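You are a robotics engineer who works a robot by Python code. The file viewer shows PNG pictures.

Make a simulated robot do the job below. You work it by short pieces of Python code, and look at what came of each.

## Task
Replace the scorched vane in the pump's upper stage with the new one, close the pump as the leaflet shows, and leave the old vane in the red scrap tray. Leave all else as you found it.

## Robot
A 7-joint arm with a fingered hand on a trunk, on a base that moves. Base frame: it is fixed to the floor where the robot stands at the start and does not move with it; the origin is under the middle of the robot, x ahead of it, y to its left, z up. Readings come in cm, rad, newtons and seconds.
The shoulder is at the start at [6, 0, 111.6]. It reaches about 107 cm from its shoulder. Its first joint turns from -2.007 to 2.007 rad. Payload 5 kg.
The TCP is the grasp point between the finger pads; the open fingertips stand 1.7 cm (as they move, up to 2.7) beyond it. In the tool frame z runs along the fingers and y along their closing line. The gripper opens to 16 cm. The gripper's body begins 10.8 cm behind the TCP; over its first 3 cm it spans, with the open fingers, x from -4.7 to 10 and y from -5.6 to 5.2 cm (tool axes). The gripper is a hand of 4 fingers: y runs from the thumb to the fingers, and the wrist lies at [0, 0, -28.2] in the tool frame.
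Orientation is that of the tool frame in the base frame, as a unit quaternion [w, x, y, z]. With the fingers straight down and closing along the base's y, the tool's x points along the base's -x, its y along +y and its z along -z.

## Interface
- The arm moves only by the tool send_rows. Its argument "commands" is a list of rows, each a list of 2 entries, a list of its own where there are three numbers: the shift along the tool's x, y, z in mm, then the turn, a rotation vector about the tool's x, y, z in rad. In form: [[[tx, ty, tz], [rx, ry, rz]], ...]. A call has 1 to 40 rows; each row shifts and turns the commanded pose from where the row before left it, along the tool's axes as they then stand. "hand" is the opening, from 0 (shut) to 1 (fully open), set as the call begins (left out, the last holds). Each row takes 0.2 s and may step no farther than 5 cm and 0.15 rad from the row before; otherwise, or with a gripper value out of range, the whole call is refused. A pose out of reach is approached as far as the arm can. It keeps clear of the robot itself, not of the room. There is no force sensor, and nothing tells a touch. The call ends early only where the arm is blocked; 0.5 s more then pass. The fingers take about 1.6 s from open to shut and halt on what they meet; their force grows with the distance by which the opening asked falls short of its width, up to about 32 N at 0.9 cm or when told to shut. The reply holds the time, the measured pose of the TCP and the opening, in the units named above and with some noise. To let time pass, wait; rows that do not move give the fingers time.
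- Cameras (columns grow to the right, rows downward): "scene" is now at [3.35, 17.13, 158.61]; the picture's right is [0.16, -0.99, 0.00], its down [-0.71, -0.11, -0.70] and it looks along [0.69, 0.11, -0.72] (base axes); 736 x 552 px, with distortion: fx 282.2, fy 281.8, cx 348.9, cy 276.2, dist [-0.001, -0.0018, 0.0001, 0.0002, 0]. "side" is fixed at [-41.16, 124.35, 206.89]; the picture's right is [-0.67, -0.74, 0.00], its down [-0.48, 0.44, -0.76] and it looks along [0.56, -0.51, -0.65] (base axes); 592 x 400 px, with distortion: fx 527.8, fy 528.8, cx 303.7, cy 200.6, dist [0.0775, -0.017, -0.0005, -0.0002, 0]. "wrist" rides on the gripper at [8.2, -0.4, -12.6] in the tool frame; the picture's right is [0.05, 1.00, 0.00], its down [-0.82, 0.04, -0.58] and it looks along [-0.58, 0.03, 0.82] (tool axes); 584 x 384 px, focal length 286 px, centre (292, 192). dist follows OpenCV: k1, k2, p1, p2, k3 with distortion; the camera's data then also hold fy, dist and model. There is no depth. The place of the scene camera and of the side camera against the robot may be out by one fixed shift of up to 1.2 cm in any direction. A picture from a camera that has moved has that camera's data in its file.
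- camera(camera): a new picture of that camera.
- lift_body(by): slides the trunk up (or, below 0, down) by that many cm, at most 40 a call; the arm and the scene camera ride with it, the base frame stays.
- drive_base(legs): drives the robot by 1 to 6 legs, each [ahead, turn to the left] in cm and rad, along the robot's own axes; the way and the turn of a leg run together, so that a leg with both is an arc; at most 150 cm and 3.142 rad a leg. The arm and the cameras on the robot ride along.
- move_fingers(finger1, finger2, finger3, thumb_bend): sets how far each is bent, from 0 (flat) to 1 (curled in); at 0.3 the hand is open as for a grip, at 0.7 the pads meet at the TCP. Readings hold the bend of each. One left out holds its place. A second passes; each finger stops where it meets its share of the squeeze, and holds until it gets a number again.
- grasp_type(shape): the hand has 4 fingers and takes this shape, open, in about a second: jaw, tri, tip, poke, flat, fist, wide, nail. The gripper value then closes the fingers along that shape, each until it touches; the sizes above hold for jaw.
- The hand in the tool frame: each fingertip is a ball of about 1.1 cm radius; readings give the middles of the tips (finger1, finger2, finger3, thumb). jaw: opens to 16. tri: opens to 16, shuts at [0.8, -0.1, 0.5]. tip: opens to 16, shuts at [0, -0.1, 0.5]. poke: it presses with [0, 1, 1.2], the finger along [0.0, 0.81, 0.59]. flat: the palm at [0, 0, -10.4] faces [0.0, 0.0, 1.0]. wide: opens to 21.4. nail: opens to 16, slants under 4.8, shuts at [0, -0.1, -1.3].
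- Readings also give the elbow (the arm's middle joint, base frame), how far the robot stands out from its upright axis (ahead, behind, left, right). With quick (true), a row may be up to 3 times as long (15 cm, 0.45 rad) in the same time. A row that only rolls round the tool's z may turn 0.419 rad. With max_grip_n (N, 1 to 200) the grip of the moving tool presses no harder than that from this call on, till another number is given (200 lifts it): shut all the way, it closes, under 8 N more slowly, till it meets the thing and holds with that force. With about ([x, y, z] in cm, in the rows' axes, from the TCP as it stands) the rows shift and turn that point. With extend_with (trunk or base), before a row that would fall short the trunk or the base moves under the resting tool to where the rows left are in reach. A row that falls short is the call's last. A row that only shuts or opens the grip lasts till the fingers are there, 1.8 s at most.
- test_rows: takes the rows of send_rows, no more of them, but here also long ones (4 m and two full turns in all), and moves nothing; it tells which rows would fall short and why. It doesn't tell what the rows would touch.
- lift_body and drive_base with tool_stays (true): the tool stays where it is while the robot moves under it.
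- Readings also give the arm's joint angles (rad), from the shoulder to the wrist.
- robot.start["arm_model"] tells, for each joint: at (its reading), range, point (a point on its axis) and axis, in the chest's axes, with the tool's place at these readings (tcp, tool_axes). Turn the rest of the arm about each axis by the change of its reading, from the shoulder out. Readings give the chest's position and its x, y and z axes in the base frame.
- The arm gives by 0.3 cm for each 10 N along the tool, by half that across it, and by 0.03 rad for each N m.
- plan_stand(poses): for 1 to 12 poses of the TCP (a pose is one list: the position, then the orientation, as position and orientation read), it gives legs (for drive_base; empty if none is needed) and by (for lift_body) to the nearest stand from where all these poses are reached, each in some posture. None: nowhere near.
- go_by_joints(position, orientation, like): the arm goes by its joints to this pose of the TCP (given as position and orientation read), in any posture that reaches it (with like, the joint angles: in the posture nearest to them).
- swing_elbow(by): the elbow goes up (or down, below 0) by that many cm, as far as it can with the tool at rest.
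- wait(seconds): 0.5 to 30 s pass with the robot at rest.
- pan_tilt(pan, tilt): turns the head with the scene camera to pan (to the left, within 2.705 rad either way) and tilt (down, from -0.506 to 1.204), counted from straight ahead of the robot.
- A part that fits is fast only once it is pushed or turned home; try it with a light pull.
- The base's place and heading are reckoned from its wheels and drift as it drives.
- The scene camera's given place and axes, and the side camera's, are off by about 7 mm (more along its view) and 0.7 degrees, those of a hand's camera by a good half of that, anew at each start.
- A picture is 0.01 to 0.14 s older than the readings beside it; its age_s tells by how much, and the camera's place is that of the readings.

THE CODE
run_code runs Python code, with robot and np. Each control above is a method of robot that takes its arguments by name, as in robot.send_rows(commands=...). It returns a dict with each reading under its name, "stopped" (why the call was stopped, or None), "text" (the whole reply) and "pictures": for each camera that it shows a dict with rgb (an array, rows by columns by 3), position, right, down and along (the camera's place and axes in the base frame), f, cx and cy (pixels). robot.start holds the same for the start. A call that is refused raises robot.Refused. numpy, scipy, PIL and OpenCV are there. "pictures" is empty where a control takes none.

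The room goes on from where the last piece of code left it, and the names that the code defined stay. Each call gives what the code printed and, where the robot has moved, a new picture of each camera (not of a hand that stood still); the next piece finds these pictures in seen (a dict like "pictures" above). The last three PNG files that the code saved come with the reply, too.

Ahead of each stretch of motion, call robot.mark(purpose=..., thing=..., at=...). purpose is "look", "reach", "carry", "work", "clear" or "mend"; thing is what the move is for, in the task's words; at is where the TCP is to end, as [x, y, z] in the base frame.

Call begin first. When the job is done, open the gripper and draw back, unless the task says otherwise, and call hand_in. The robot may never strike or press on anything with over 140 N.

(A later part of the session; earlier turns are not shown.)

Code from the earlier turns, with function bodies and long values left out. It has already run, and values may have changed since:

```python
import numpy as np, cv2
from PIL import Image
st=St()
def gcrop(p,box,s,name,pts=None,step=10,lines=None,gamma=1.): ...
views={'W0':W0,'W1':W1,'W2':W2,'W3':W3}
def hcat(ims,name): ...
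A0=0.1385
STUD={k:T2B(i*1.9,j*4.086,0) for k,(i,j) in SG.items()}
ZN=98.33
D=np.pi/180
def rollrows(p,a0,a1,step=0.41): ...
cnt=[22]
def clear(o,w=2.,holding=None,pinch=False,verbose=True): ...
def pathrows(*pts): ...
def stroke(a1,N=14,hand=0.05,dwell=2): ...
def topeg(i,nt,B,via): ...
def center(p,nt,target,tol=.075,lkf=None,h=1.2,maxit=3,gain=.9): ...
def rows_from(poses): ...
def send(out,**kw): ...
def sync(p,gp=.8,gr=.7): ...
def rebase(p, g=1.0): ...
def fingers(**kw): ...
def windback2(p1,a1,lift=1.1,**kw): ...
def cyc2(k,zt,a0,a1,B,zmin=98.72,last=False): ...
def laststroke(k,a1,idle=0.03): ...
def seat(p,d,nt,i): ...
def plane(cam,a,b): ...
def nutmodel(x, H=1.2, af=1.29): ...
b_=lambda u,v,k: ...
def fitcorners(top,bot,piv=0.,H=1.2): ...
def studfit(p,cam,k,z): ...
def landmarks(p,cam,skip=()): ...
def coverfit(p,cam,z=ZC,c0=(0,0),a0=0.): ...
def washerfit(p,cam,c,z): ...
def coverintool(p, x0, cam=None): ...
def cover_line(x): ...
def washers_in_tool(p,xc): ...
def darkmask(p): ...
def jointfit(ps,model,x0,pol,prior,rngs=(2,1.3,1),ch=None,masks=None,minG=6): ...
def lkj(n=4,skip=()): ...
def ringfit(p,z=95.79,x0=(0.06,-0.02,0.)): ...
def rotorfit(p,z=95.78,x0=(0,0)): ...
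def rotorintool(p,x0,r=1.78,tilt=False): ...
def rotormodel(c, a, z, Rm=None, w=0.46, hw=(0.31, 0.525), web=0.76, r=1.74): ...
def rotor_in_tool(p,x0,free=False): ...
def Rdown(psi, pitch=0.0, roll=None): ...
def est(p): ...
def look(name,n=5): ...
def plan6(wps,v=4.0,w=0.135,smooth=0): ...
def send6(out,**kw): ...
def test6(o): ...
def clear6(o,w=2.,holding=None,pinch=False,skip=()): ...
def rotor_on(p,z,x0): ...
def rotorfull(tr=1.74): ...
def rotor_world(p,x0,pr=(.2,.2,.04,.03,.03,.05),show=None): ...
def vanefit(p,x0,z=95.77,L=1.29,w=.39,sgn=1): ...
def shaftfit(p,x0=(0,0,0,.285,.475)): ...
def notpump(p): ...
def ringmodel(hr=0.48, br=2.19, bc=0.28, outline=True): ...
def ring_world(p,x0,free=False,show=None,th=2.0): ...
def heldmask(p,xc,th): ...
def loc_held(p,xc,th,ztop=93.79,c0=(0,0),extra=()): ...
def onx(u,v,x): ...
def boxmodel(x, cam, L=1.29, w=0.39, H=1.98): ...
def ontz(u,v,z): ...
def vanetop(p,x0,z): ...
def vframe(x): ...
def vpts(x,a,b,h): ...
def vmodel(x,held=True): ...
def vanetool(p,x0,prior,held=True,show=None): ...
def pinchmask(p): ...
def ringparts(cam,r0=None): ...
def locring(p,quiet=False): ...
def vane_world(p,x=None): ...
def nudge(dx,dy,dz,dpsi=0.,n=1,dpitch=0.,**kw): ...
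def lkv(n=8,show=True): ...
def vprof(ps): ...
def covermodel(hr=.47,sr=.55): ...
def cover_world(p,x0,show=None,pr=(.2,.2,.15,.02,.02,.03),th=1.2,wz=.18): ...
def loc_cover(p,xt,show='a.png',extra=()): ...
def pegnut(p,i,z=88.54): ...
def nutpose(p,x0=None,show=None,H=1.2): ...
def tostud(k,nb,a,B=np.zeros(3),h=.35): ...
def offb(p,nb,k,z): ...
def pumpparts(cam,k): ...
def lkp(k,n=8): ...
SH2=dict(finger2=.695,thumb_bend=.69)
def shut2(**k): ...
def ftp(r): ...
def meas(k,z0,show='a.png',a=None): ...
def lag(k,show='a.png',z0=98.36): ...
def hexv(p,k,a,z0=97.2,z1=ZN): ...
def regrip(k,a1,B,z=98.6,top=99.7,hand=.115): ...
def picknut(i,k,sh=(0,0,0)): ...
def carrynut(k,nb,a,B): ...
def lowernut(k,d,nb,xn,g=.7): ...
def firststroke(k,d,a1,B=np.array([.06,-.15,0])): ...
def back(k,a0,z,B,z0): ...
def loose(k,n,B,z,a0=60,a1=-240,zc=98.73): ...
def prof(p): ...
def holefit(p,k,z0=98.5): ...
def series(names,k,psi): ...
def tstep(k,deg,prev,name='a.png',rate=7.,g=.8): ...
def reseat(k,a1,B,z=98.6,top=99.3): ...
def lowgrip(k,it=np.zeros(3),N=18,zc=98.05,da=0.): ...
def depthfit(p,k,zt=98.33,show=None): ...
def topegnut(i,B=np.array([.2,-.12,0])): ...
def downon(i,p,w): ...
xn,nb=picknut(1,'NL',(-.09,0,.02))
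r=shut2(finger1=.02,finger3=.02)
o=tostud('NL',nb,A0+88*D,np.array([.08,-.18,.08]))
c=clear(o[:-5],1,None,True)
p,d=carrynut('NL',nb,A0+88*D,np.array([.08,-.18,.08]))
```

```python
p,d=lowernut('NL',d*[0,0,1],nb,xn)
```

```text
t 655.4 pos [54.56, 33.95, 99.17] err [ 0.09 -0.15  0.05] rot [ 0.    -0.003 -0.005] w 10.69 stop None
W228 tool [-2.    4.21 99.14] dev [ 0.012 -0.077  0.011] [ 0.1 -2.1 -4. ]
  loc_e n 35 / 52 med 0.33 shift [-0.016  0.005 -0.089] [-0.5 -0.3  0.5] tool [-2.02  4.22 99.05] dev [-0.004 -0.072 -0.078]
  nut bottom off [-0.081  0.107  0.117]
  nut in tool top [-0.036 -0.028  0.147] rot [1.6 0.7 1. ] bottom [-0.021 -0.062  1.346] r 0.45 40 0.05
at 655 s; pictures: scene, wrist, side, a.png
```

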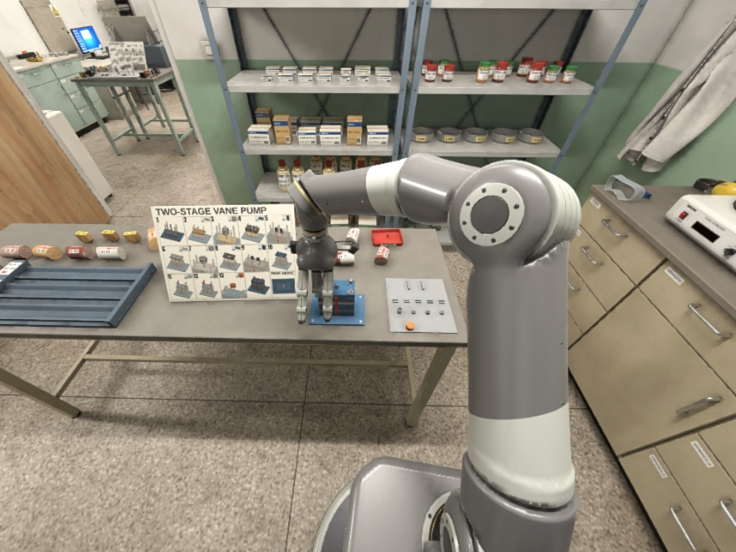

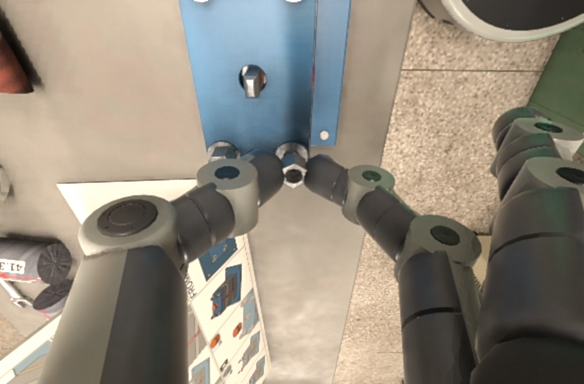

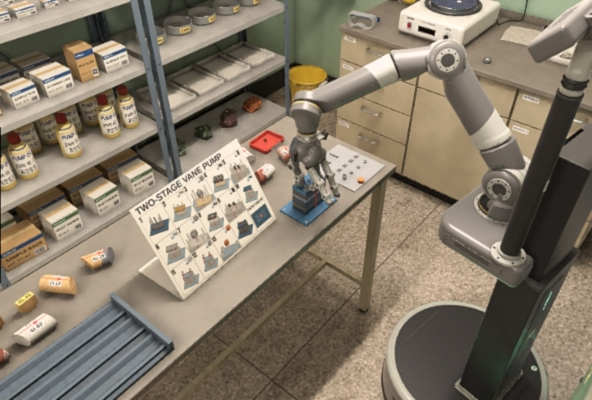

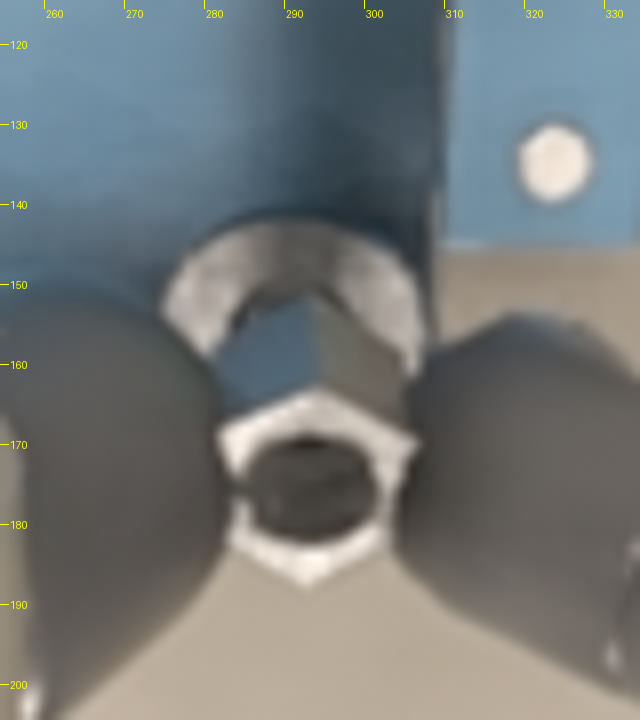

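```python
OPEN3=dict(finger2=.65,thumb_bend=.652,finger1=.02,finger3=.02)
def back(k,a0,z,B,z0,**kw):
    r=shut2(**OPEN3); r=windback2(STUD[k]+[0,0,z]-B,a0,lift=1.2,**kw); ftp(r); return meas(k,z0,None)
firststroke('NL',d+[0,0,.05],A0-120*D,B=np.array([.06,-.13,0]))
p1,z,an=meas('NL',98.78,None)
BNL=np.array([.05,-.13,.03])
p2,z,an=back('NL',A0+60*D,98.8,BNL,98.78,max_grip_n=18); hcat([p1['im'],p2['im']],'a.png')
```

```text
clear {'pump': 3.5, 'leaf': 1.8}
t 658.4 pos [54.51, 33.79, 98.75] err [-0.03 -0.26 -0.09] rot [-0.003  0.001 -0.006] w 10.76 stop None
   f2 [-0.05  1.31  0.53] th [ 0.02 -1.84  0.3 ] [0.21, 0.69, 0.02, 0.67]
W229 tool [-1.91  4.01 98.74] dev [ 0.059 -0.211 -0.097] [-1.7 -0.1 -6.1]
  loc_e n 66 / 83 med 0.33 shift [-0.009 -0.002 -0.008] [-2.  -3.1 -0.5] tool [-1.92  4.01 98.73] dev [ 0.05  -0.213 -0.105]
  nut NL top 98.705 rise 0.375 angle off -1.9 side -0.065 18 0.12
  in tool [ 0.08 -0.02  0.03]
  shut t 659.6 dev [ 0.14 -0.2   0.02] f2 2.01 th -2.29 [0.06, 0.65, 0.02, 0.65]
t 662.3 pos [54.66, 33.87, 98.82] err [ 0.11 -0.18  0.05] rot [ 0.     0.    -0.005] w 13.68 stop None
   f2 [-0.04  2.01  0.59] th [ 0.05 -2.29  0.4 ] [0.01, 0.65, 0.02, 0.65]
W230 tool [-1.88  4.11 98.77] dev [ 0.067 -0.105 -0.002] [ 0.4 -0.2 -4.8]
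  loc_e n 43 / 75 med 0.58 shift [ 0.026 -0.084  0.013] [-0.2 -0.6 -0. ] tool [-1.87  4.02 98.78] dev [ 0.093 -0.188  0.011]
  nut NL top 98.728 rise 0.398 angle off -0.4 side -0.008 30 0.22
  in tool [-0.04  0.06  0.05]
at 662 s; pictures: scene, wrist, side, a.png
```

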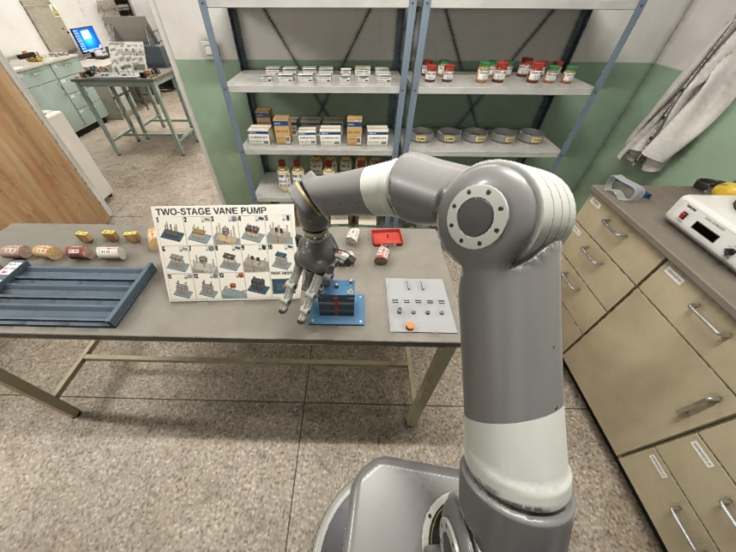

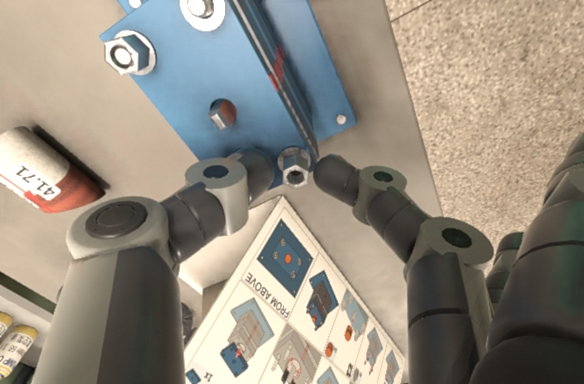

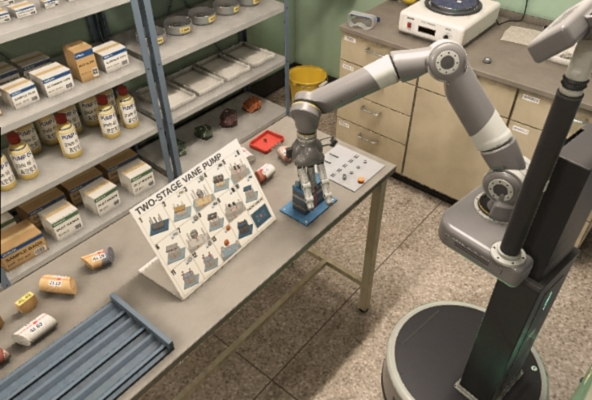

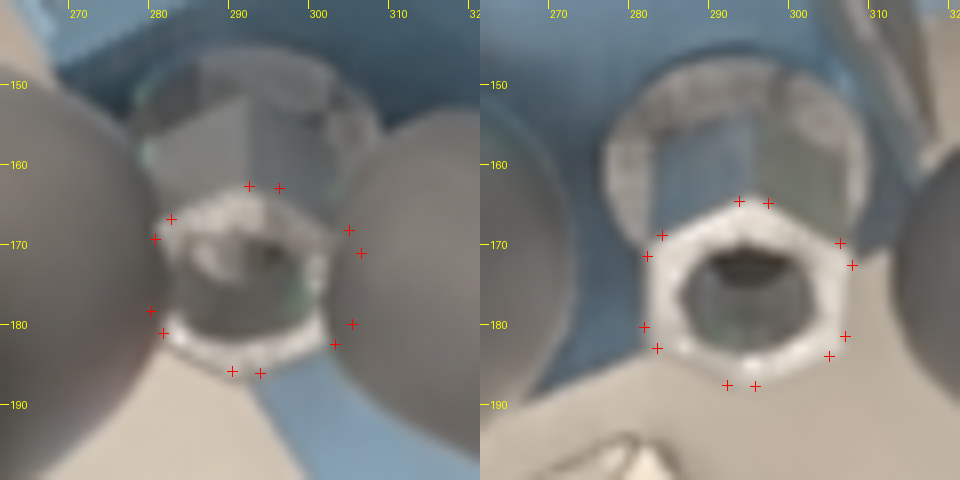

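```python
def loose(k,n,B,z,a0=60,a1=-240,zc=98.73,step=.37):
    names=[]
    for it in range(n):
        shut2(**SH2)
        r=send(rollrows(st.p,st.psi,A0+a1*D,step=step)); ftp(r)
        p2,z,an=back(k,A0+a0*D,zc,B,z-.1); names.append('W%d'%cnt[0])
        if abs((an-st.psi-np.pi/2)/D)>13: print('angle off!'); break
    return p2,z,an,names
n0='W%d'%cnt[0]
p2,z,an,names=loose('NL',3,BNL,98.73)
A=series(['W171','W173','W174','W175','W176'],'FL',A0+66*D); B_=series([n0]+names,'NL',A0+60*D)
W=Image.new('RGB',(A.width,A.height*2)); W.paste(A,(0,0)); W.paste(B_,(0,A.height)); W.save('a.png')
```

```text
shut t 663.5 dev [ 0.18 -0.22  0.09] f2 1.59 th -1.46 [0.0, 0.67, 0.02, 0.7]
t 667.1 pos [54.78, 33.93, 98.7] err [ 0.23 -0.12 -0.07] rot [ 0.003 -0.004 -0.011] w 12.93 stop None
   f2 [0.01 1.41 0.71] th [ 0.04 -1.4   0.33] [0.0, 0.68, 0.02, 0.69]
  shut t 667.9 dev [ 0.25 -0.27 -0.05] f2 2.16 th -2.45 [0.0, 0.65, 0.02, 0.64]
t 671.7 pos [54.63, 33.9, 98.73] err [ 0.08 -0.15  0.03] rot [-0.002 -0.004  0.001] w 13.8 stop None
   f2 [0.02 2.16 0.58] th [-0.02 -2.29  0.45] [0.0, 0.65, 0.02, 0.64]
W231 tool [-1.93  4.09 98.73] dev [ 0.015 -0.127  0.032] [-3.2 -4.1 -0.1]
  loc_e n 48 / 77 med 0.55 shift [ 0.037 -0.097  0.061] [ 0.  -0.5 -0.7] tool [-1.91  3.99 98.79] dev [ 0.052 -0.224  0.093]
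  nut NL top 98.596 rise 0.266 angle off 1.9 side -0.013 29 0.08
  in tool [-0.09  0.04  0.2 ]
  shut t 673.0 dev [ 0.14 -0.22  0.09] f2 1.6 th -1.5 [0.0, 0.67, 0.02, 0.7]
t 676.5 pos [54.7, 33.96, 98.63] err [ 0.15 -0.09 -0.07] rot [ 0.     0.    -0.009] w 12.99 stop None
   f2 [0.   1.41 0.62] th [ 0.01 -1.51  0.29] [0.0, 0.69, 0.02, 0.68]
  shut t 677.6 dev [-0.08 -0.18 -0.04] f2 2.13 th -2.3 [0.0, 0.65, 0.02, 0.65]
t 681.4 pos [54.69, 33.97, 98.85] err [ 0.14 -0.08  0.15] rot [-0.003 -0.002  0.001] w 13.74 stop None
   f2 [0.04 2.13 0.61] th [-0.01 -2.3   0.33] [0.0, 0.65, 0.02, 0.65]
W232 tool [-1.9   4.11 98.74] dev [ 0.048 -0.102  0.043] [-2.8 -1.9 -1.1]
  loc_e n 51 / 77 med 0.43 shift [-0.055 -0.113  0.047] [-1.3 -2.6 -1.2] tool [-1.97  4.01 98.79] dev [-0.007 -0.215  0.09 ]
  nut NL top 98.617 rise 0.287 angle off 5.1 side 0.069 30 0.11
  in tool [-0.1  -0.02  0.17]
  shut t 682.7 dev [-0.02 -0.24 -0.02] f2 1.18 th -1.53 [0.0, 0.69, 0.02, 0.69]
t 686.3 pos [54.65, 33.88, 98.81] err [ 0.1  -0.17  0.11] rot [ 0.002 -0.001 -0.013] w 12.84 stop None
   f2 [-0.05  1.31  0.62] th [-0.08 -1.24  0.41] [0.0, 0.68, 0.02, 0.69]
  shut t 687.1 dev [ 0.12 -0.18  0.24] f2 2.02 th -2.33 [0.0, 0.65, 0.02, 0.64]
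t 691.0 pos [54.59, 33.99, 98.68] err [ 0.04 -0.06 -0.02] rot [-0.001 -0.003 -0.002] w 13.77 stop None
   f2 [0.05 2.02 0.61] th [-0.04 -2.33  0.5 ] [0.0, 0.65, 0.02, 0.64]
W233 tool [-1.97  4.2  98.67] dev [-0.03  -0.025 -0.031] [-0.8 -3.1 -2.4]
  loc_e n 22 / 74 med 0.43 shift [ 0.063 -0.09   0.022] [-1.5 -1.5 -0.1] tool [-1.92  4.1  98.69] dev [ 0.032 -0.115 -0.009]
  nut NL top 98.55 rise 0.22 angle off 4.0 side 0.015 28 0.08
  in tool [ 0.01 -0.02  0.14]
at 691 s; pictures: scene, wrist, side, tmp.png, a.png
```

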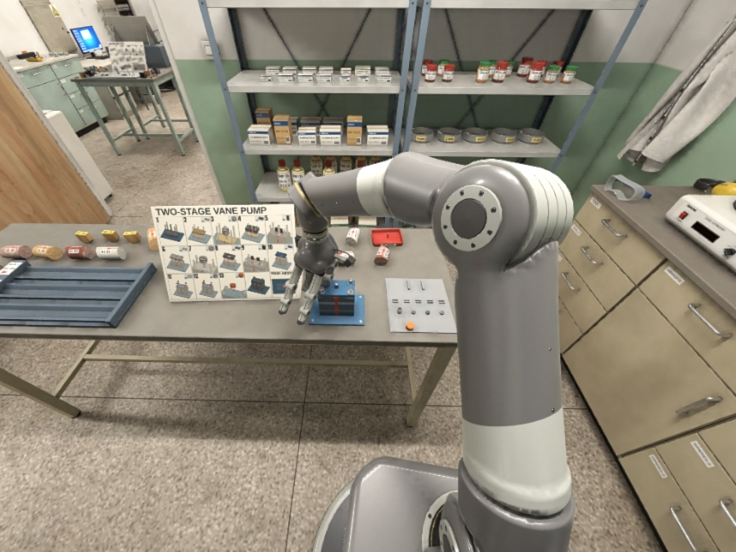

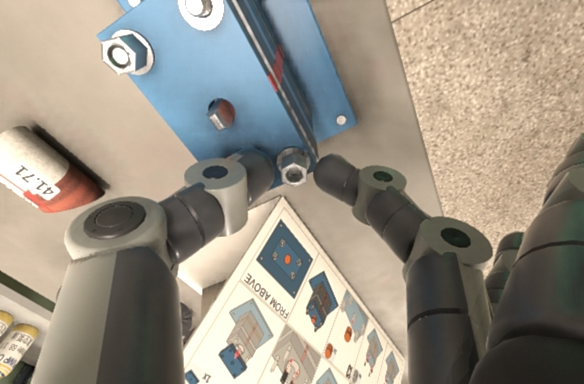

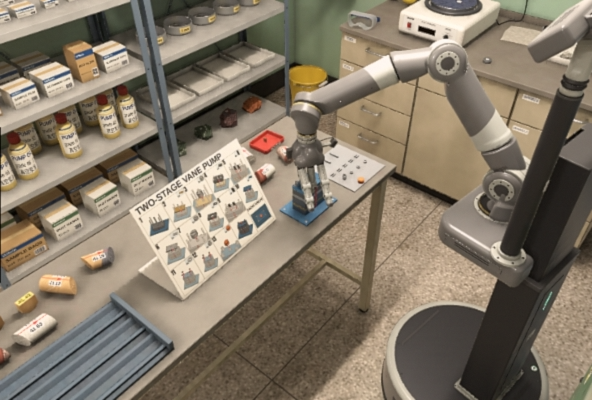

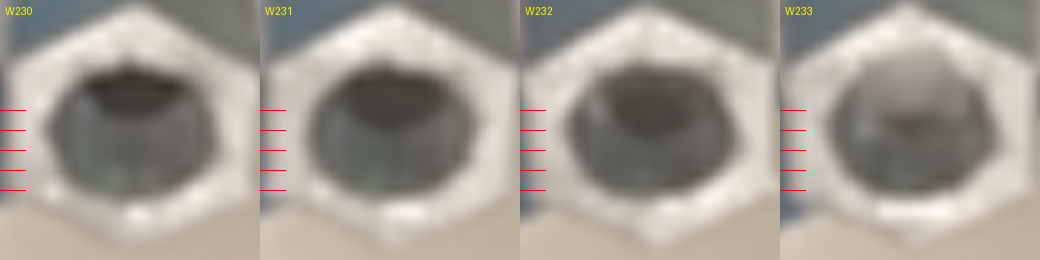

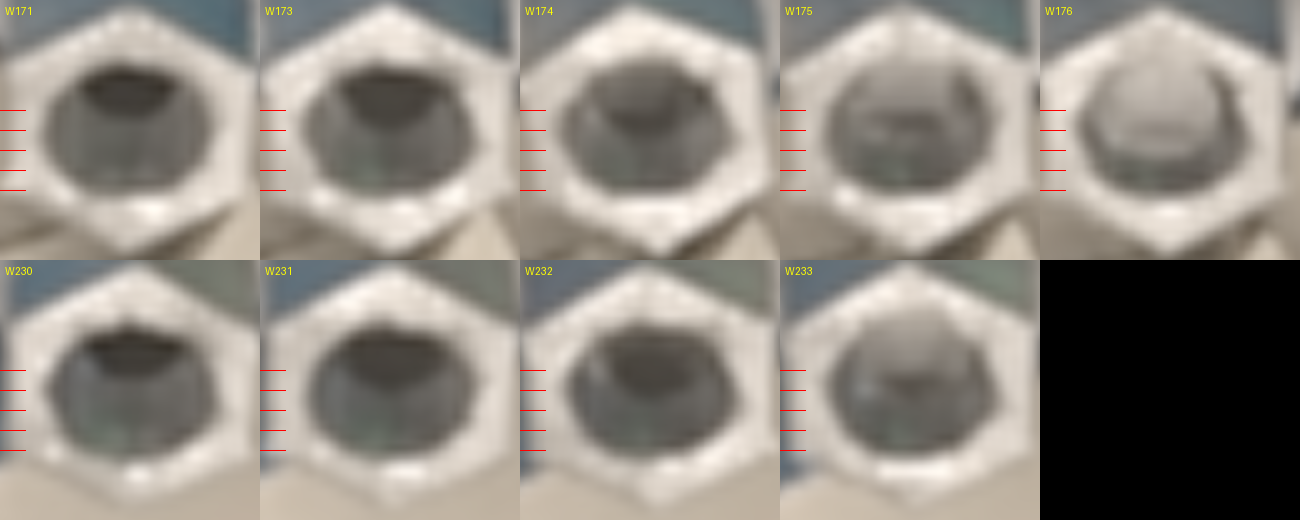

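```python
p2,z,an,nm=loose('NL',1,BNL,98.55,zc=98.71); names+=nm
A=series(['W175','W176'],'FL',A0+66*D); C_=series(['W207','W208'],'FR',A0+60*D); B_=series(names[-2:],'NL',A0+60*D)
W=Image.new('RGB',(A.width*2,A.height*2)); W.paste(A,(0,0)); W.paste(C_,(A.width,0)); W.paste(B_,(0,A.height)); W.save('a.png')
for n,k in(('W176','FL'),('W208','FR'),(names[-1],'NL')): depthfit(views[n],k,98.45)
```

```text
shut t 692.2 dev [ 0.02 -0.1  -0.02] f2 1.2 th -1.49 [0.0, 0.69, 0.02, 0.69]
t 696.6 pos [54.74, 33.93, 98.79] err [ 0.19 -0.12  0.09] rot [-0.004 -0.003 -0.002] w 12.9 stop None
   f2 [0.01 1.32 0.72] th [-0.04 -1.39  0.53] [0.0, 0.69, 0.02, 0.7]
  shut t 697.8 dev [ 0.17 -0.22 -0.04] f2 1.92 th -2.33 [0.0, 0.65, 0.02, 0.65]
t 701.9 pos [54.6, 34.21, 98.7] err [0.05 0.16 0.02] rot [ 0.002  0.001 -0.006] w 13.76 stop None
   f2 [0.04 1.92 0.54] th [-0.05 -2.33  0.41] [0.0, 0.65, 0.02, 0.65]
W234 tool [-1.92  4.31 98.69] dev [-0.003  0.089  0.006] [ 1.6  0.6 -6.7]
  loc_e n 22 / 74 med 0.41 shift [ 0.011 -0.118  0.011] [-0.7 -0.8  0. ] tool [-1.93  4.19 98.7 ] dev [ 0.008 -0.029  0.016]
  nut NL top 98.443 rise 0.113 angle off -0.9 side 0.019 29 0.13
  in tool [ 0.08 -0.08  0.25]
  nut top over stud 0.209 r 0.31 xy [-0.01  0.08] 28 0.1
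  nut top over stud 0.251 r 0.313 xy [-0.02 -0.01] 28 0.08
  nut top over stud 0.195 r 0.314 xy [-0.01  0.04] 28 0.07
at 702 s; pictures: scene, wrist, side, tmp.png, a.png
```

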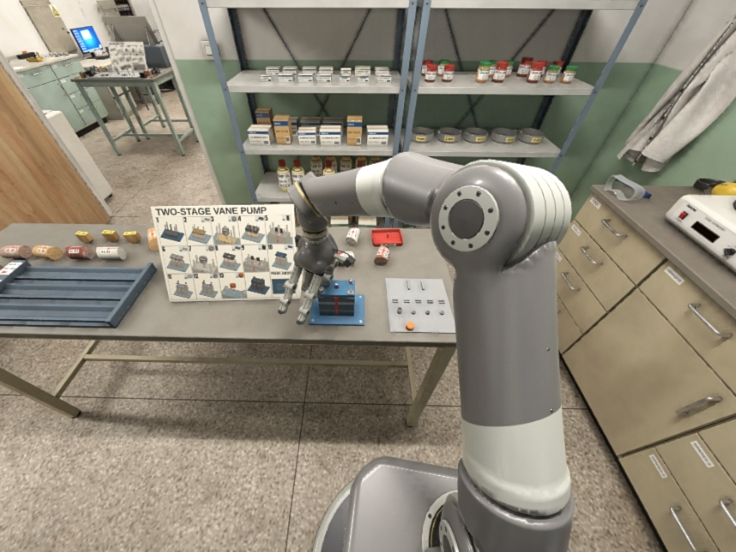

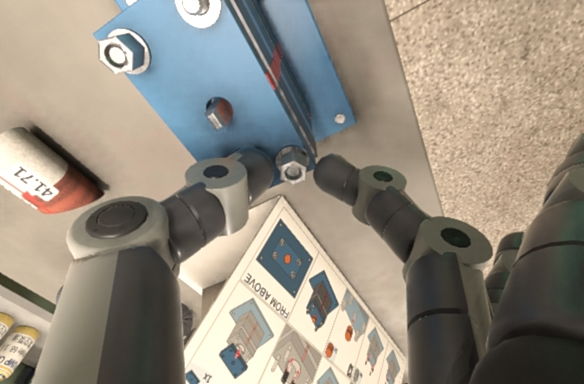

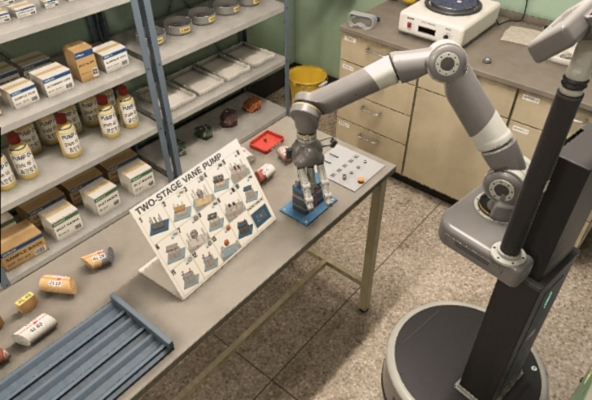

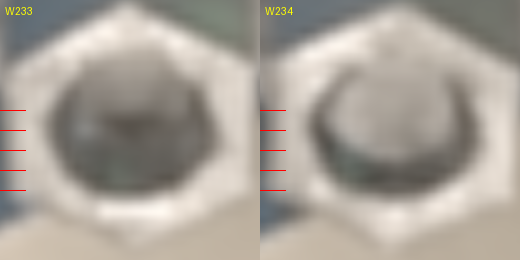

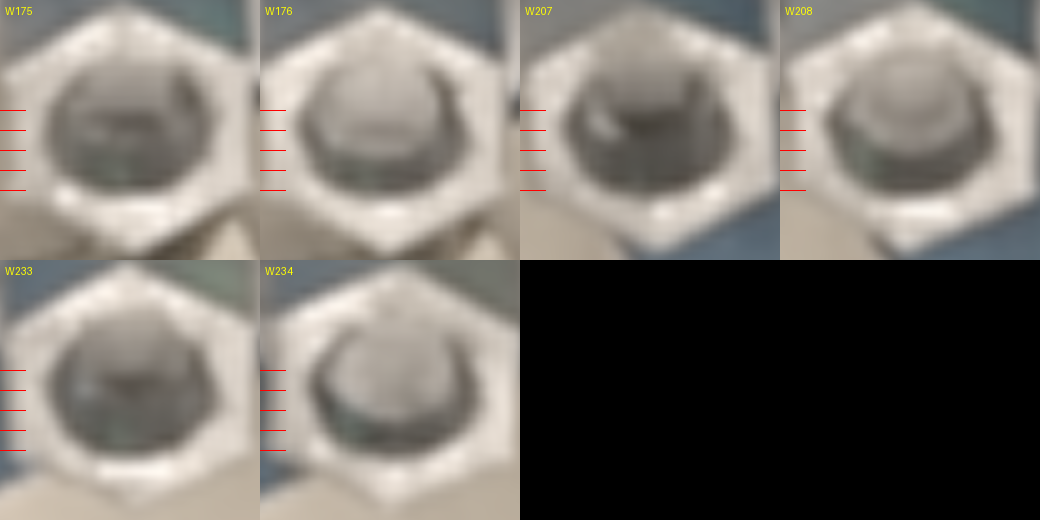

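```python
def laststroke2(k,it,free,zc=98.08):
    send(pathrows(st.p+st.R.apply(it*[.7,.7,0])+[0,0,-.07]),max_grip_n=20)
    shut2(finger2=.70,thumb_bend=.69)
    p0=st.p.copy(); a1=st.psi-free*D; o=rollrows(p0,st.psi,a1,step=.33)
    o=np.vstack([o]+[np.r_[p0[:2],p0[2]+(zc-p0[2])*s,a1-b*D,0] for s,b in((.4,7),(.8,14),(1,21),(1,26))])
    r=send(o); ftp(r)
    p,a=lag(k,None); p['it']=p['Q'].inv().apply(STUD[k]+[0,0,ZN]-p['t']); print(p['it'].round(2)); p['psi']=st.psi
    gcrop(p,(272,140,316,190),12,'a.png',gamma=.8,step=5,lines=hexv(p,k,st.psi+np.pi/2)); return p
pb=laststroke2('NL',np.array([.08,-.08,0]),80)
```

```text
t 702.3 pos [54.59, 33.99, 98.75] err [0.01 0.01 0.14] rot [ 0.002  0.001 -0.009] w 13.75 stop None
  shut t 703.9 dev [ 0.02 -0.07  0.06] f2 1.14 th -1.55 [0.0, 0.7, 0.02, 0.68]
t 706.6 pos [54.62, 33.9, 98.82] err [ 0.04 -0.08  0.74] rot [-0.001 -0.004 -0.013] w 13.13 stop None
   f2 [0.06 1.44 0.72] th [ 0.02 -1.64  0.38] [0.0, 0.68, 0.02, 0.68]
W235 tool [-1.89  4.02 98.66] dev [ 0.038 -0.117  0.579] [ -0.6  -4.  -10.9]
  loc_e n 32 / 48 med 0.24 shift [ 0.085 -0.016 -0.023] [ 0.3 -1.5 -0.9] tool [-1.81  4.   98.64] dev [ 0.123 -0.134  0.556]
  psi -46 lag -1.2 top 98.32 12 0.09
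[ 0.13 -0.01  0.31]
at 707 s; pictures: scene, wrist, side, a.png
```

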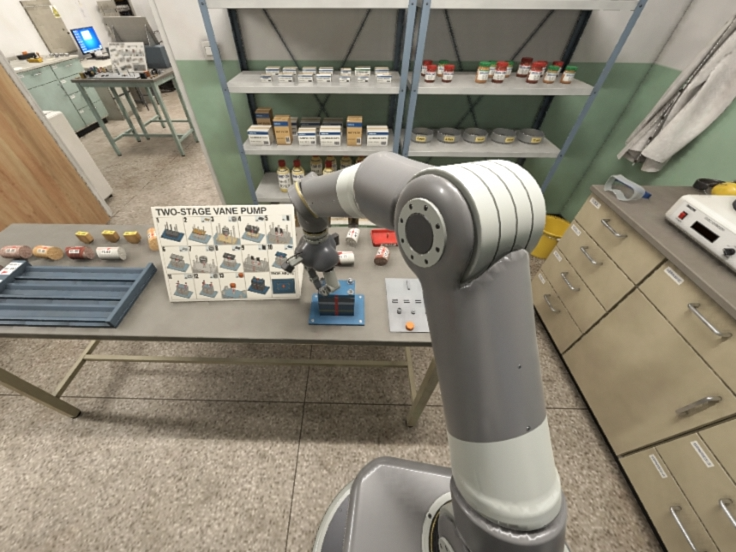

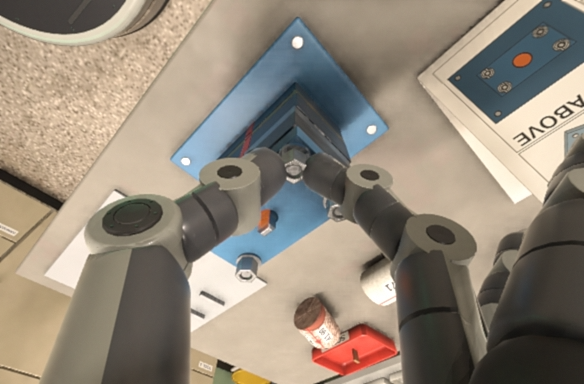

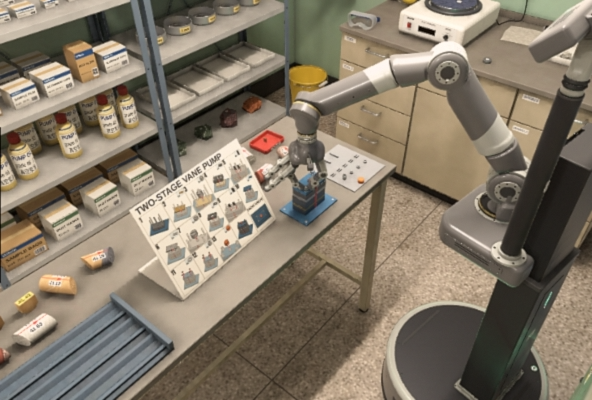

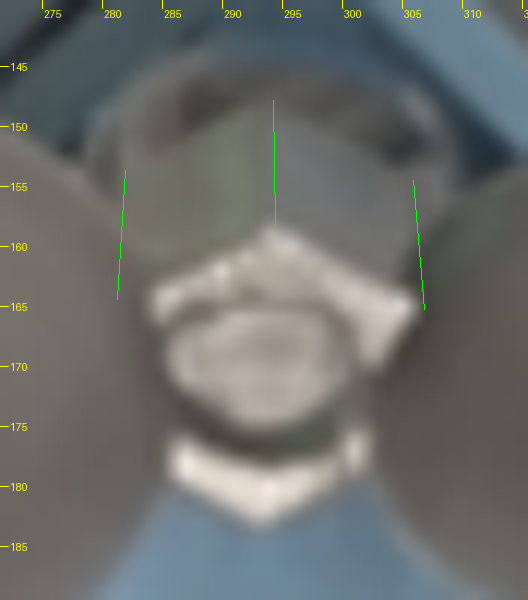

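```python
pc=tstep('NL',42,pb,rate=8,g=.8)
```

```text
t 708.7 pos [54.7, 34.03, 98.63] err [ 0.2  -0.01  0.55] rot [ 0.008 -0.006 -0.011] w 13.27 stop None
   f2 [-0.08  1.17  0.74] th [ 0.07 -1.79  0.55] [0.0, 0.69, 0.02, 0.68]
W236 tool [-1.9   4.14 98.49] dev [ 0.091 -0.064  0.415] [ 7.4 -5.4 -8.7]
  loc_e n 64 / 85 med 0.42 shift [0.069 0.03  0.055] [-2.  -0.6 -0.4] tool [-1.83  4.16 98.55] dev [ 0.16  -0.034  0.47 ]
  psi -88 lag 1.7 top 98.31 10 0.06
[-0.08 -0.07  0.22]
at 709 s; pictures: scene, wrist, side, a.png
```

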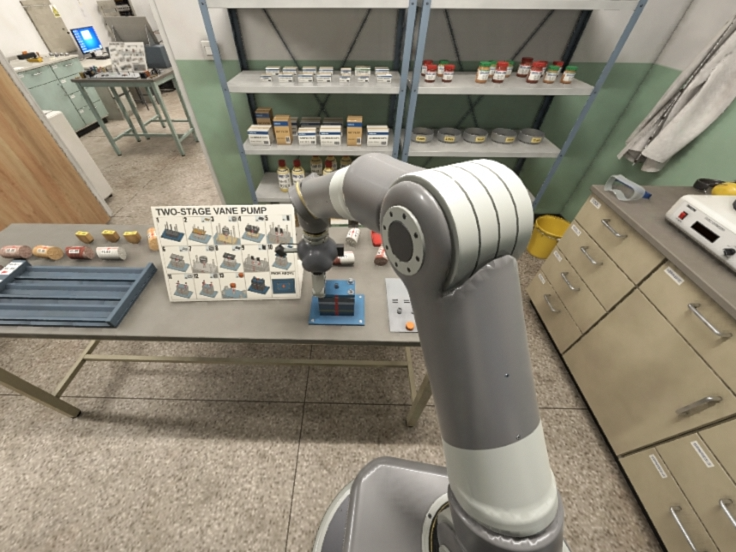

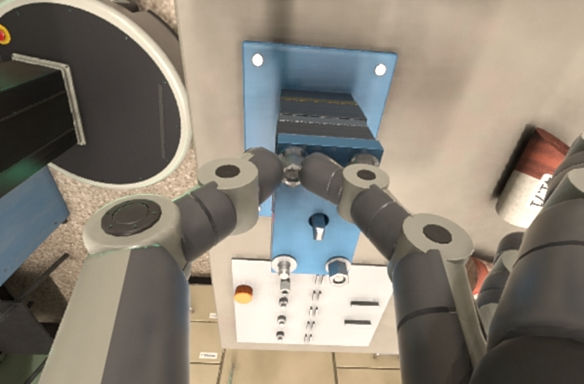

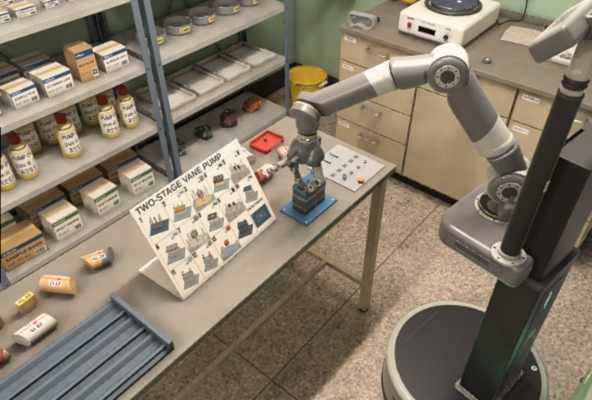

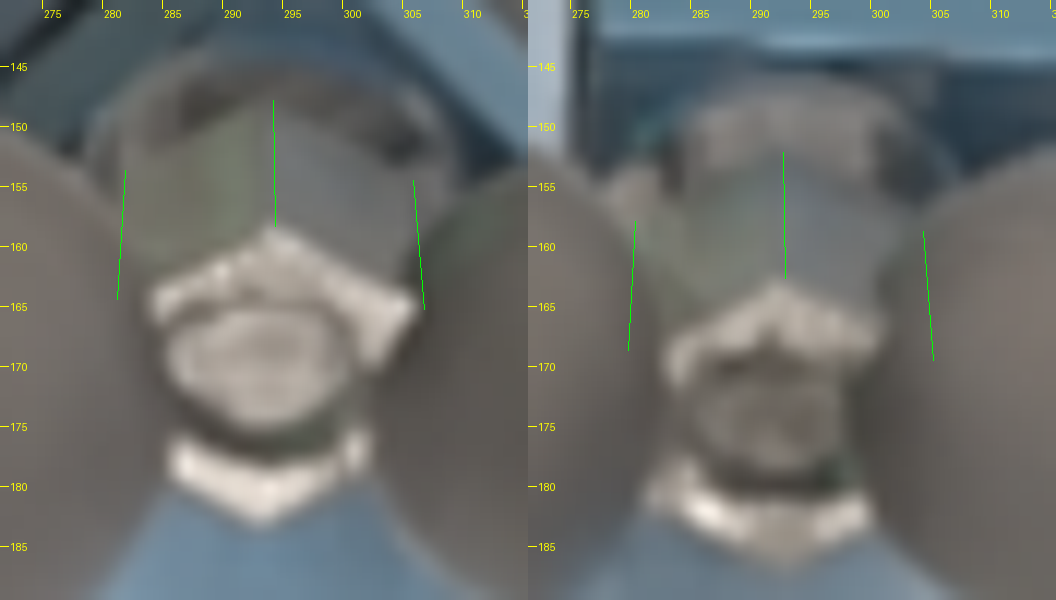

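```python
pd_=tstep('NL',40,pc,rate=8,g=.5)
```

```text
t 710.4 pos [55.02, 34.36, 98.57] err [0.53 0.36 0.49] rot [ 0.004 -0.011 -0.011] w 13.19 stop None
   f2 [-0.08  1.17  0.74] th [ 0.02 -1.8   0.54] [0.0, 0.69, 0.02, 0.69]
W237 tool [-1.58  4.46 98.44] dev [0.375 0.333 0.363] [ 4.3 -8.8 -8.8]
  loc_e n 53 / 70 med 0.43 shift [-0.059  0.096  0.054] [-1.6 -4.3 -1.8] tool [-1.63  4.56 98.5 ] dev [0.315 0.429 0.417]
  psi -128 lag 31.4 top 98.41 11 0.05
[-0.54  0.08  0.16]
at 711 s; pictures: scene, wrist, side, a.png
```

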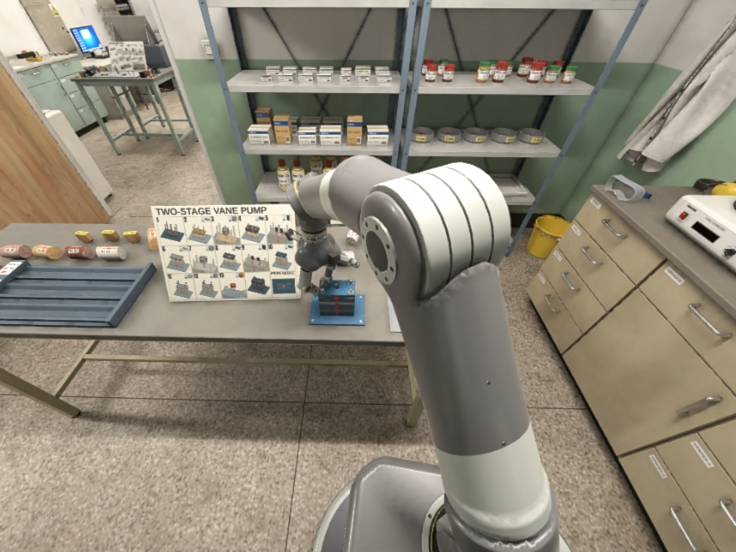

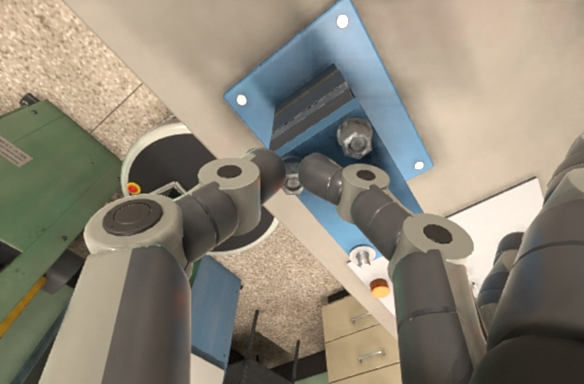

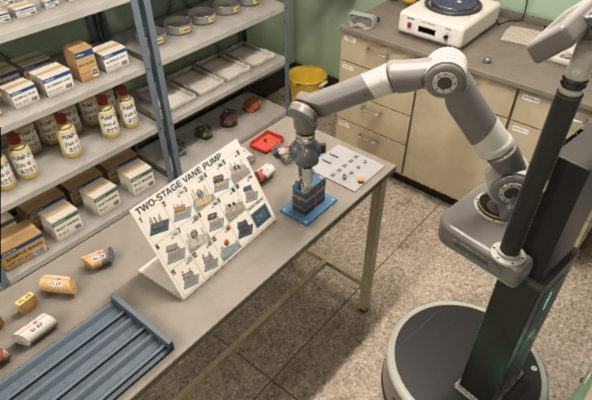

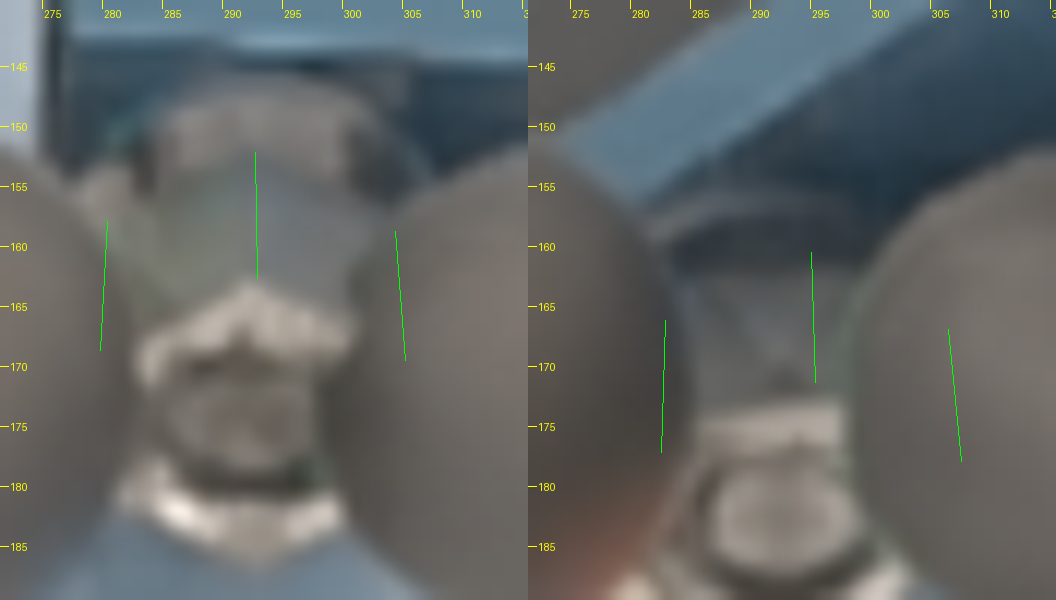

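```python
def rewind(k,a1,B,z=98.6,top=99.8):
    p1=STUD[k]-B; a0=st.psi; sg=np.sign(a1-a0); T=p1+[0,0,top]
    o=[np.r_[st.p+[0,0,.55],a0,0],np.r_[(st.p+p1)[:2]/2,99.3,a0,0],np.r_[T,a0+sg*.1,0]]
    n=int(np.ceil((abs(a1-a0)-.24)/.41)); o+=[np.r_[T,a0+sg*.1+(a1-a0-sg*.24)*j/n,0] for j in range(1,n+1)]
    o+=[np.r_[p1+[0,0,(top+z)/2],a1,0],np.r_[p1+[0,0,z],a1,0]]
    r=send(np.array(o),hand=0.12); ftp(r)
    p,a=lag(k,None,z0=98.33); p['it']=p['Q'].inv().apply(STUD[k]+[0,0,ZN]-p['t']); print(p['it'].round(2)); depthfit(p,k)
    gcrop(p,(262,140,326,200),11,'a.png',gamma=.8,step=5); return p,a
pa,a=rewind('NL',A0+31*D,np.array([.06,-.1,0]))
```

```text
t 713.5 pos [54.5, 33.92, 98.68] err [-0.04 -0.1   0.08] rot [-0.003 -0.003 -0.004] w 1.95 stop None
   f2 [-0.04  2.03  0.55] th [ 0.01 -2.2   0.38] [0.02, 0.65, 0.02, 0.65]
W238 tool [-2.01  4.16 98.68] dev [-0.057 -0.042  0.084] [-2.7 -3.6 -3.7]
  loc_e n 52 / 98 med 0.54 shift [ 0.089 -0.078  0.003] [-1.  -1.2  0.6] tool [-1.93  4.07 98.69] dev [ 0.032 -0.12   0.087]
  psi 31 lag -7.8 top 98.34 34 0.17
[-0.03  0.    0.36]
  nut top over stud 0.119 r 0.306 xy [-0.03 -0.  ] 28 0.07
at 714 s; pictures: scene, wrist, side, a.png
```

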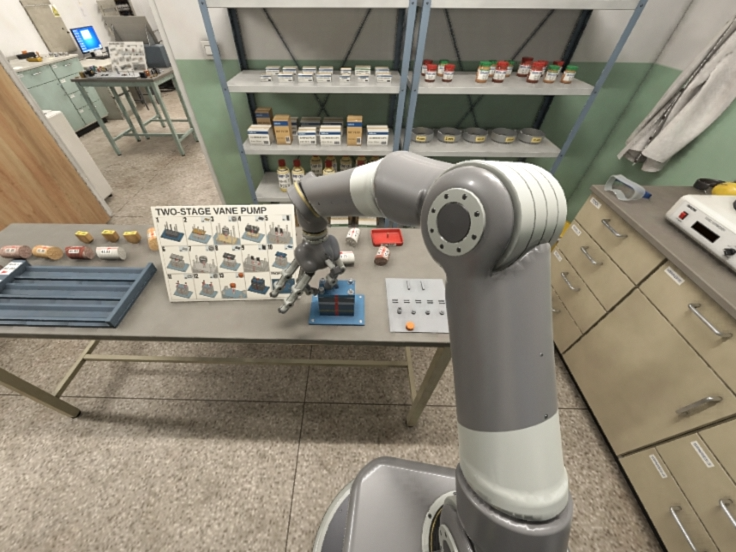

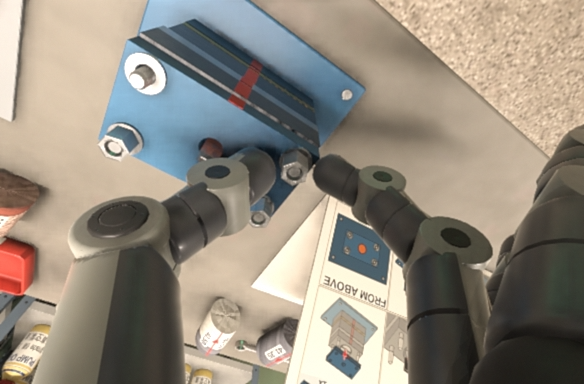

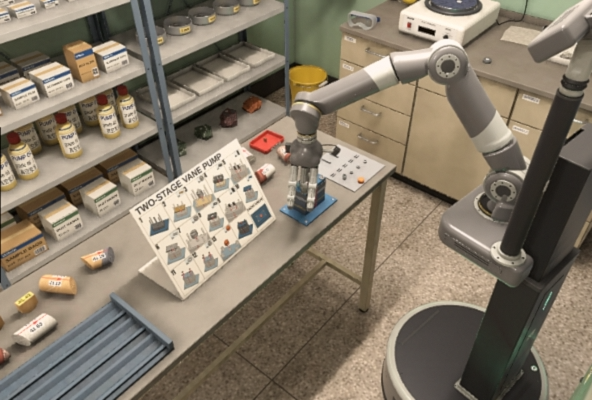

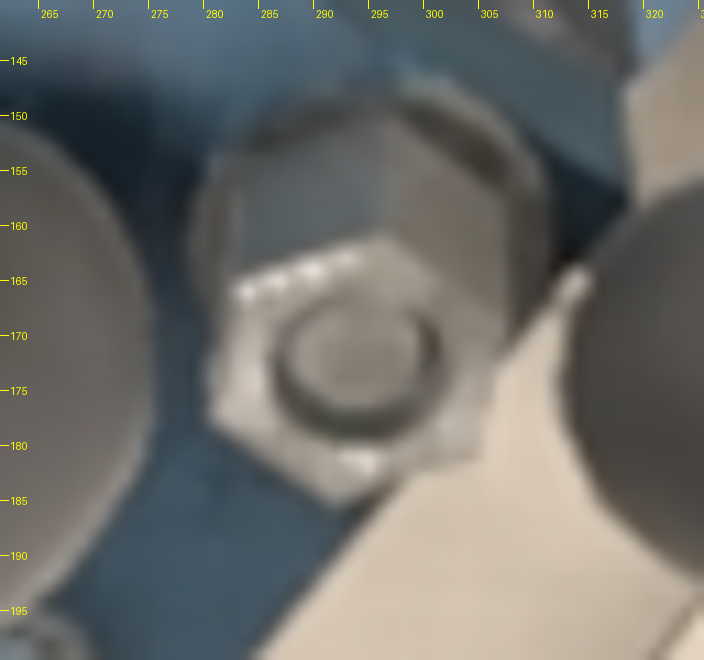

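```python
pb=lowgrip('NL',pa['it'],da=-7*D,N=20)
assert pb['t'][2]<98.75
pc=tstep('NL',38,pb,rate=7,g=.8)
```

```text
t 714.4 pos [54.64, 34.08, 98.31] err [0.08 0.04 0.26] rot [-0.004 -0.007 -0.004] w 1.54 stop None
t 715.5 pos [54.77, 34.04, 98.48] err [0.21 0.   0.43] rot [-0.003 -0.005 -0.004] w 1.14 stop None
   f2 [0.02 1.13 0.4 ] th [ 0.06 -1.3   0.14] [0.16, 0.7, 0.16, 0.68]
W239 tool [-1.78  4.18 98.37] dev [ 0.142 -0.012  0.32 ] [-2.1 -4.7 -4.3]
  loc_e n 50 / 84 med 0.54 shift [ 0.011 -0.035  0.042] [-0.8 -1.5 -0.8] tool [-1.78  4.14 98.41] dev [ 0.154 -0.047  0.362]
  psi 24 lag -7.9 top 98.36 1 0.0
[0.13 0.   0.08]
t 717.6 pos [54.44, 33.89, 98.5] err [-0.03 -0.09  0.45] rot [-0.006  0.    -0.002] w 0.96 stop None
   f2 [0.02 1.23 0.51] th [ 0.06 -1.3   0.14] [0.27, 0.69, 0.27, 0.68]
W240 tool [-2.04  4.07 98.48] dev [-0.002 -0.099  0.427] [-5.2 -0.3 -1.8]
  loc_e n 23 / 34 med 0.35 shift [ 0.072 -0.059  0.018] [-0.6 -0.2 -0.1] tool [-1.97  4.   98.5 ] dev [ 0.07  -0.158  0.445]
  psi -14 lag -2.5 top 98.37 2 0.02
[-0.05  0.1   0.16]
at 718 s; pictures: scene, wrist, side, a.png
```

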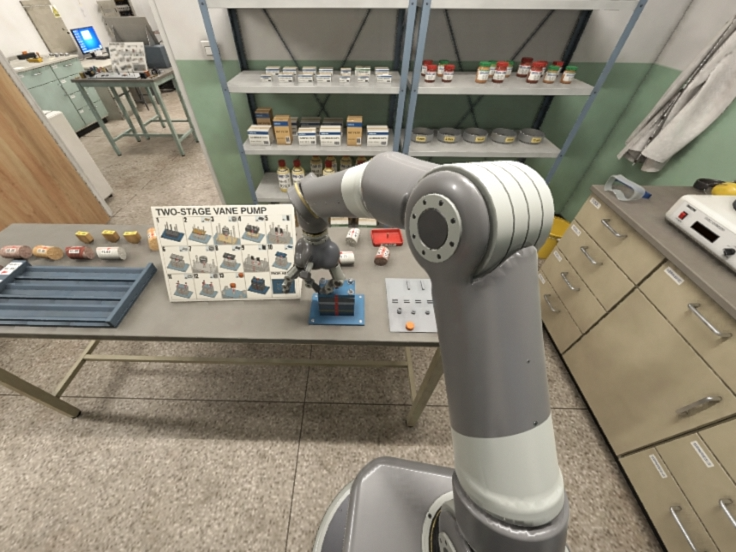

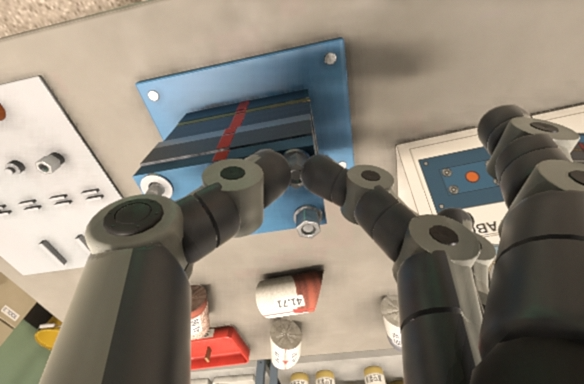

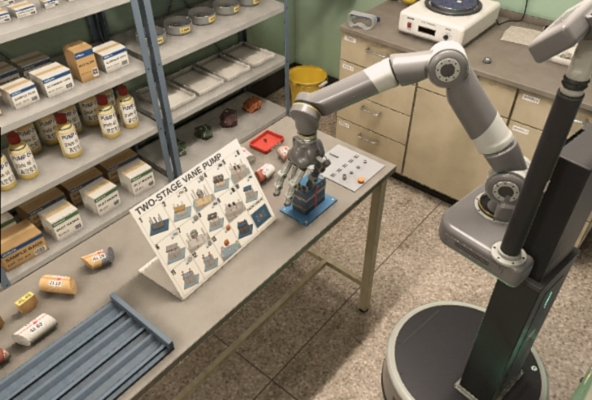

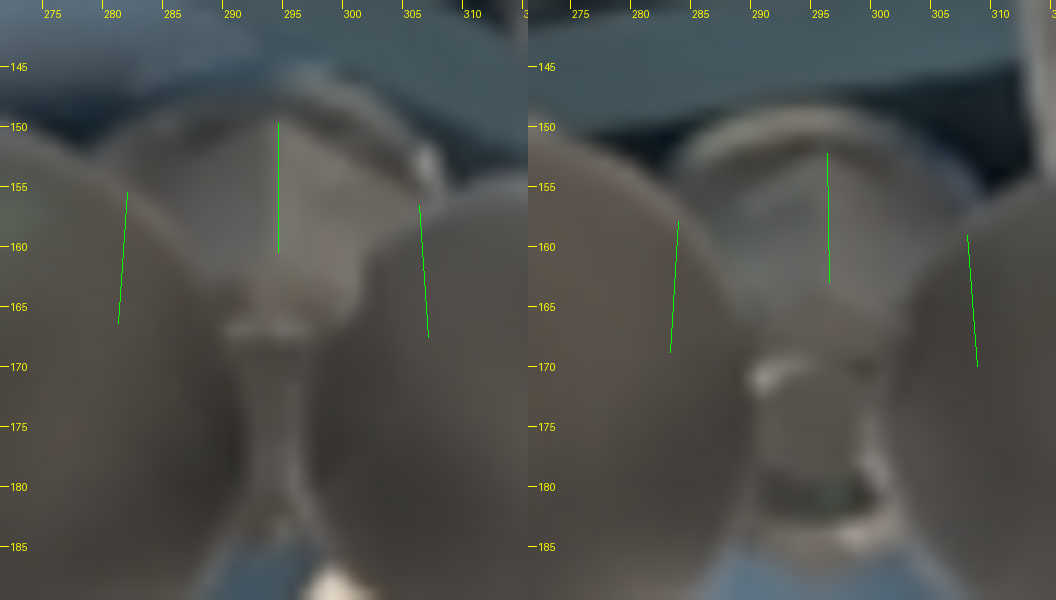

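```python
def tloop(k,prev,steps,g=.6):
    ps=[prev]
    for s in steps:
        ps.append(tstep(k,s,ps[-1],name='tmp2.png',rate=7,g=g))
        if abs(ps[-1]['it'][0])>.25 or ps[-1]['t'][2]>98.8: print('slid off'); break
    hcat([gcrop(q,(276,142,312,190),10,None,gamma=.75,step=5,lines=hexv(q,k,q['psi']+np.pi/2)) for q in ps[-4:]],'a.png'); return ps[-1]
pd_=tloop('NL',pc,[32,32,25])
```

```text
t 719.9 pos [54.59, 33.98, 98.46] err [ 0.09 -0.03  0.41] rot [-0.004 -0.001 -0.004] w 1.02 stop None
   f2 [0.02 1.23 0.51] th [ 0.   -1.45  0.17] [0.27, 0.69, 0.27, 0.68]
W241 tool [-1.98  4.1  98.44] dev [ 0.02  -0.082  0.388] [-3.5  0.1 -4.9]
  loc_e n 37 / 45 med 0.26 shift [ 0.084 -0.118  0.015] [-0.5 -1.2 -1. ] tool [-1.91  3.98 98.45] dev [ 0.104 -0.199  0.403]
  psi -46 lag 8.3 top 98.34 6 0.06
[0.07 0.08 0.12]
t 722.2 pos [54.72, 33.41, 98.36] err [ 0.24 -0.64  0.31] rot [-0.004 -0.009 -0.007] w 0.86 stop None
   f2 [0.06 1.26 0.55] th [-0.03 -1.63  0.37] [0.14, 0.7, 0.14, 0.68]
W242 tool [-1.85  3.67 98.33] dev [ 0.226 -0.54   0.28 ] [-2.4 -7.2 -6.4]
  loc_e n 56 / 84 med 0.36 shift [ 0.027 -0.044  0.068] [-2.  -0.1  0.2] tool [-1.83  3.62 98.4 ] dev [ 0.253 -0.584  0.348]
  psi -78 lag 31.0 top 98.35 8 0.07
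[0.47 0.02 0.06]
slid off
at 722 s; pictures: scene, wrist, side, tmp2.png, a.png
```

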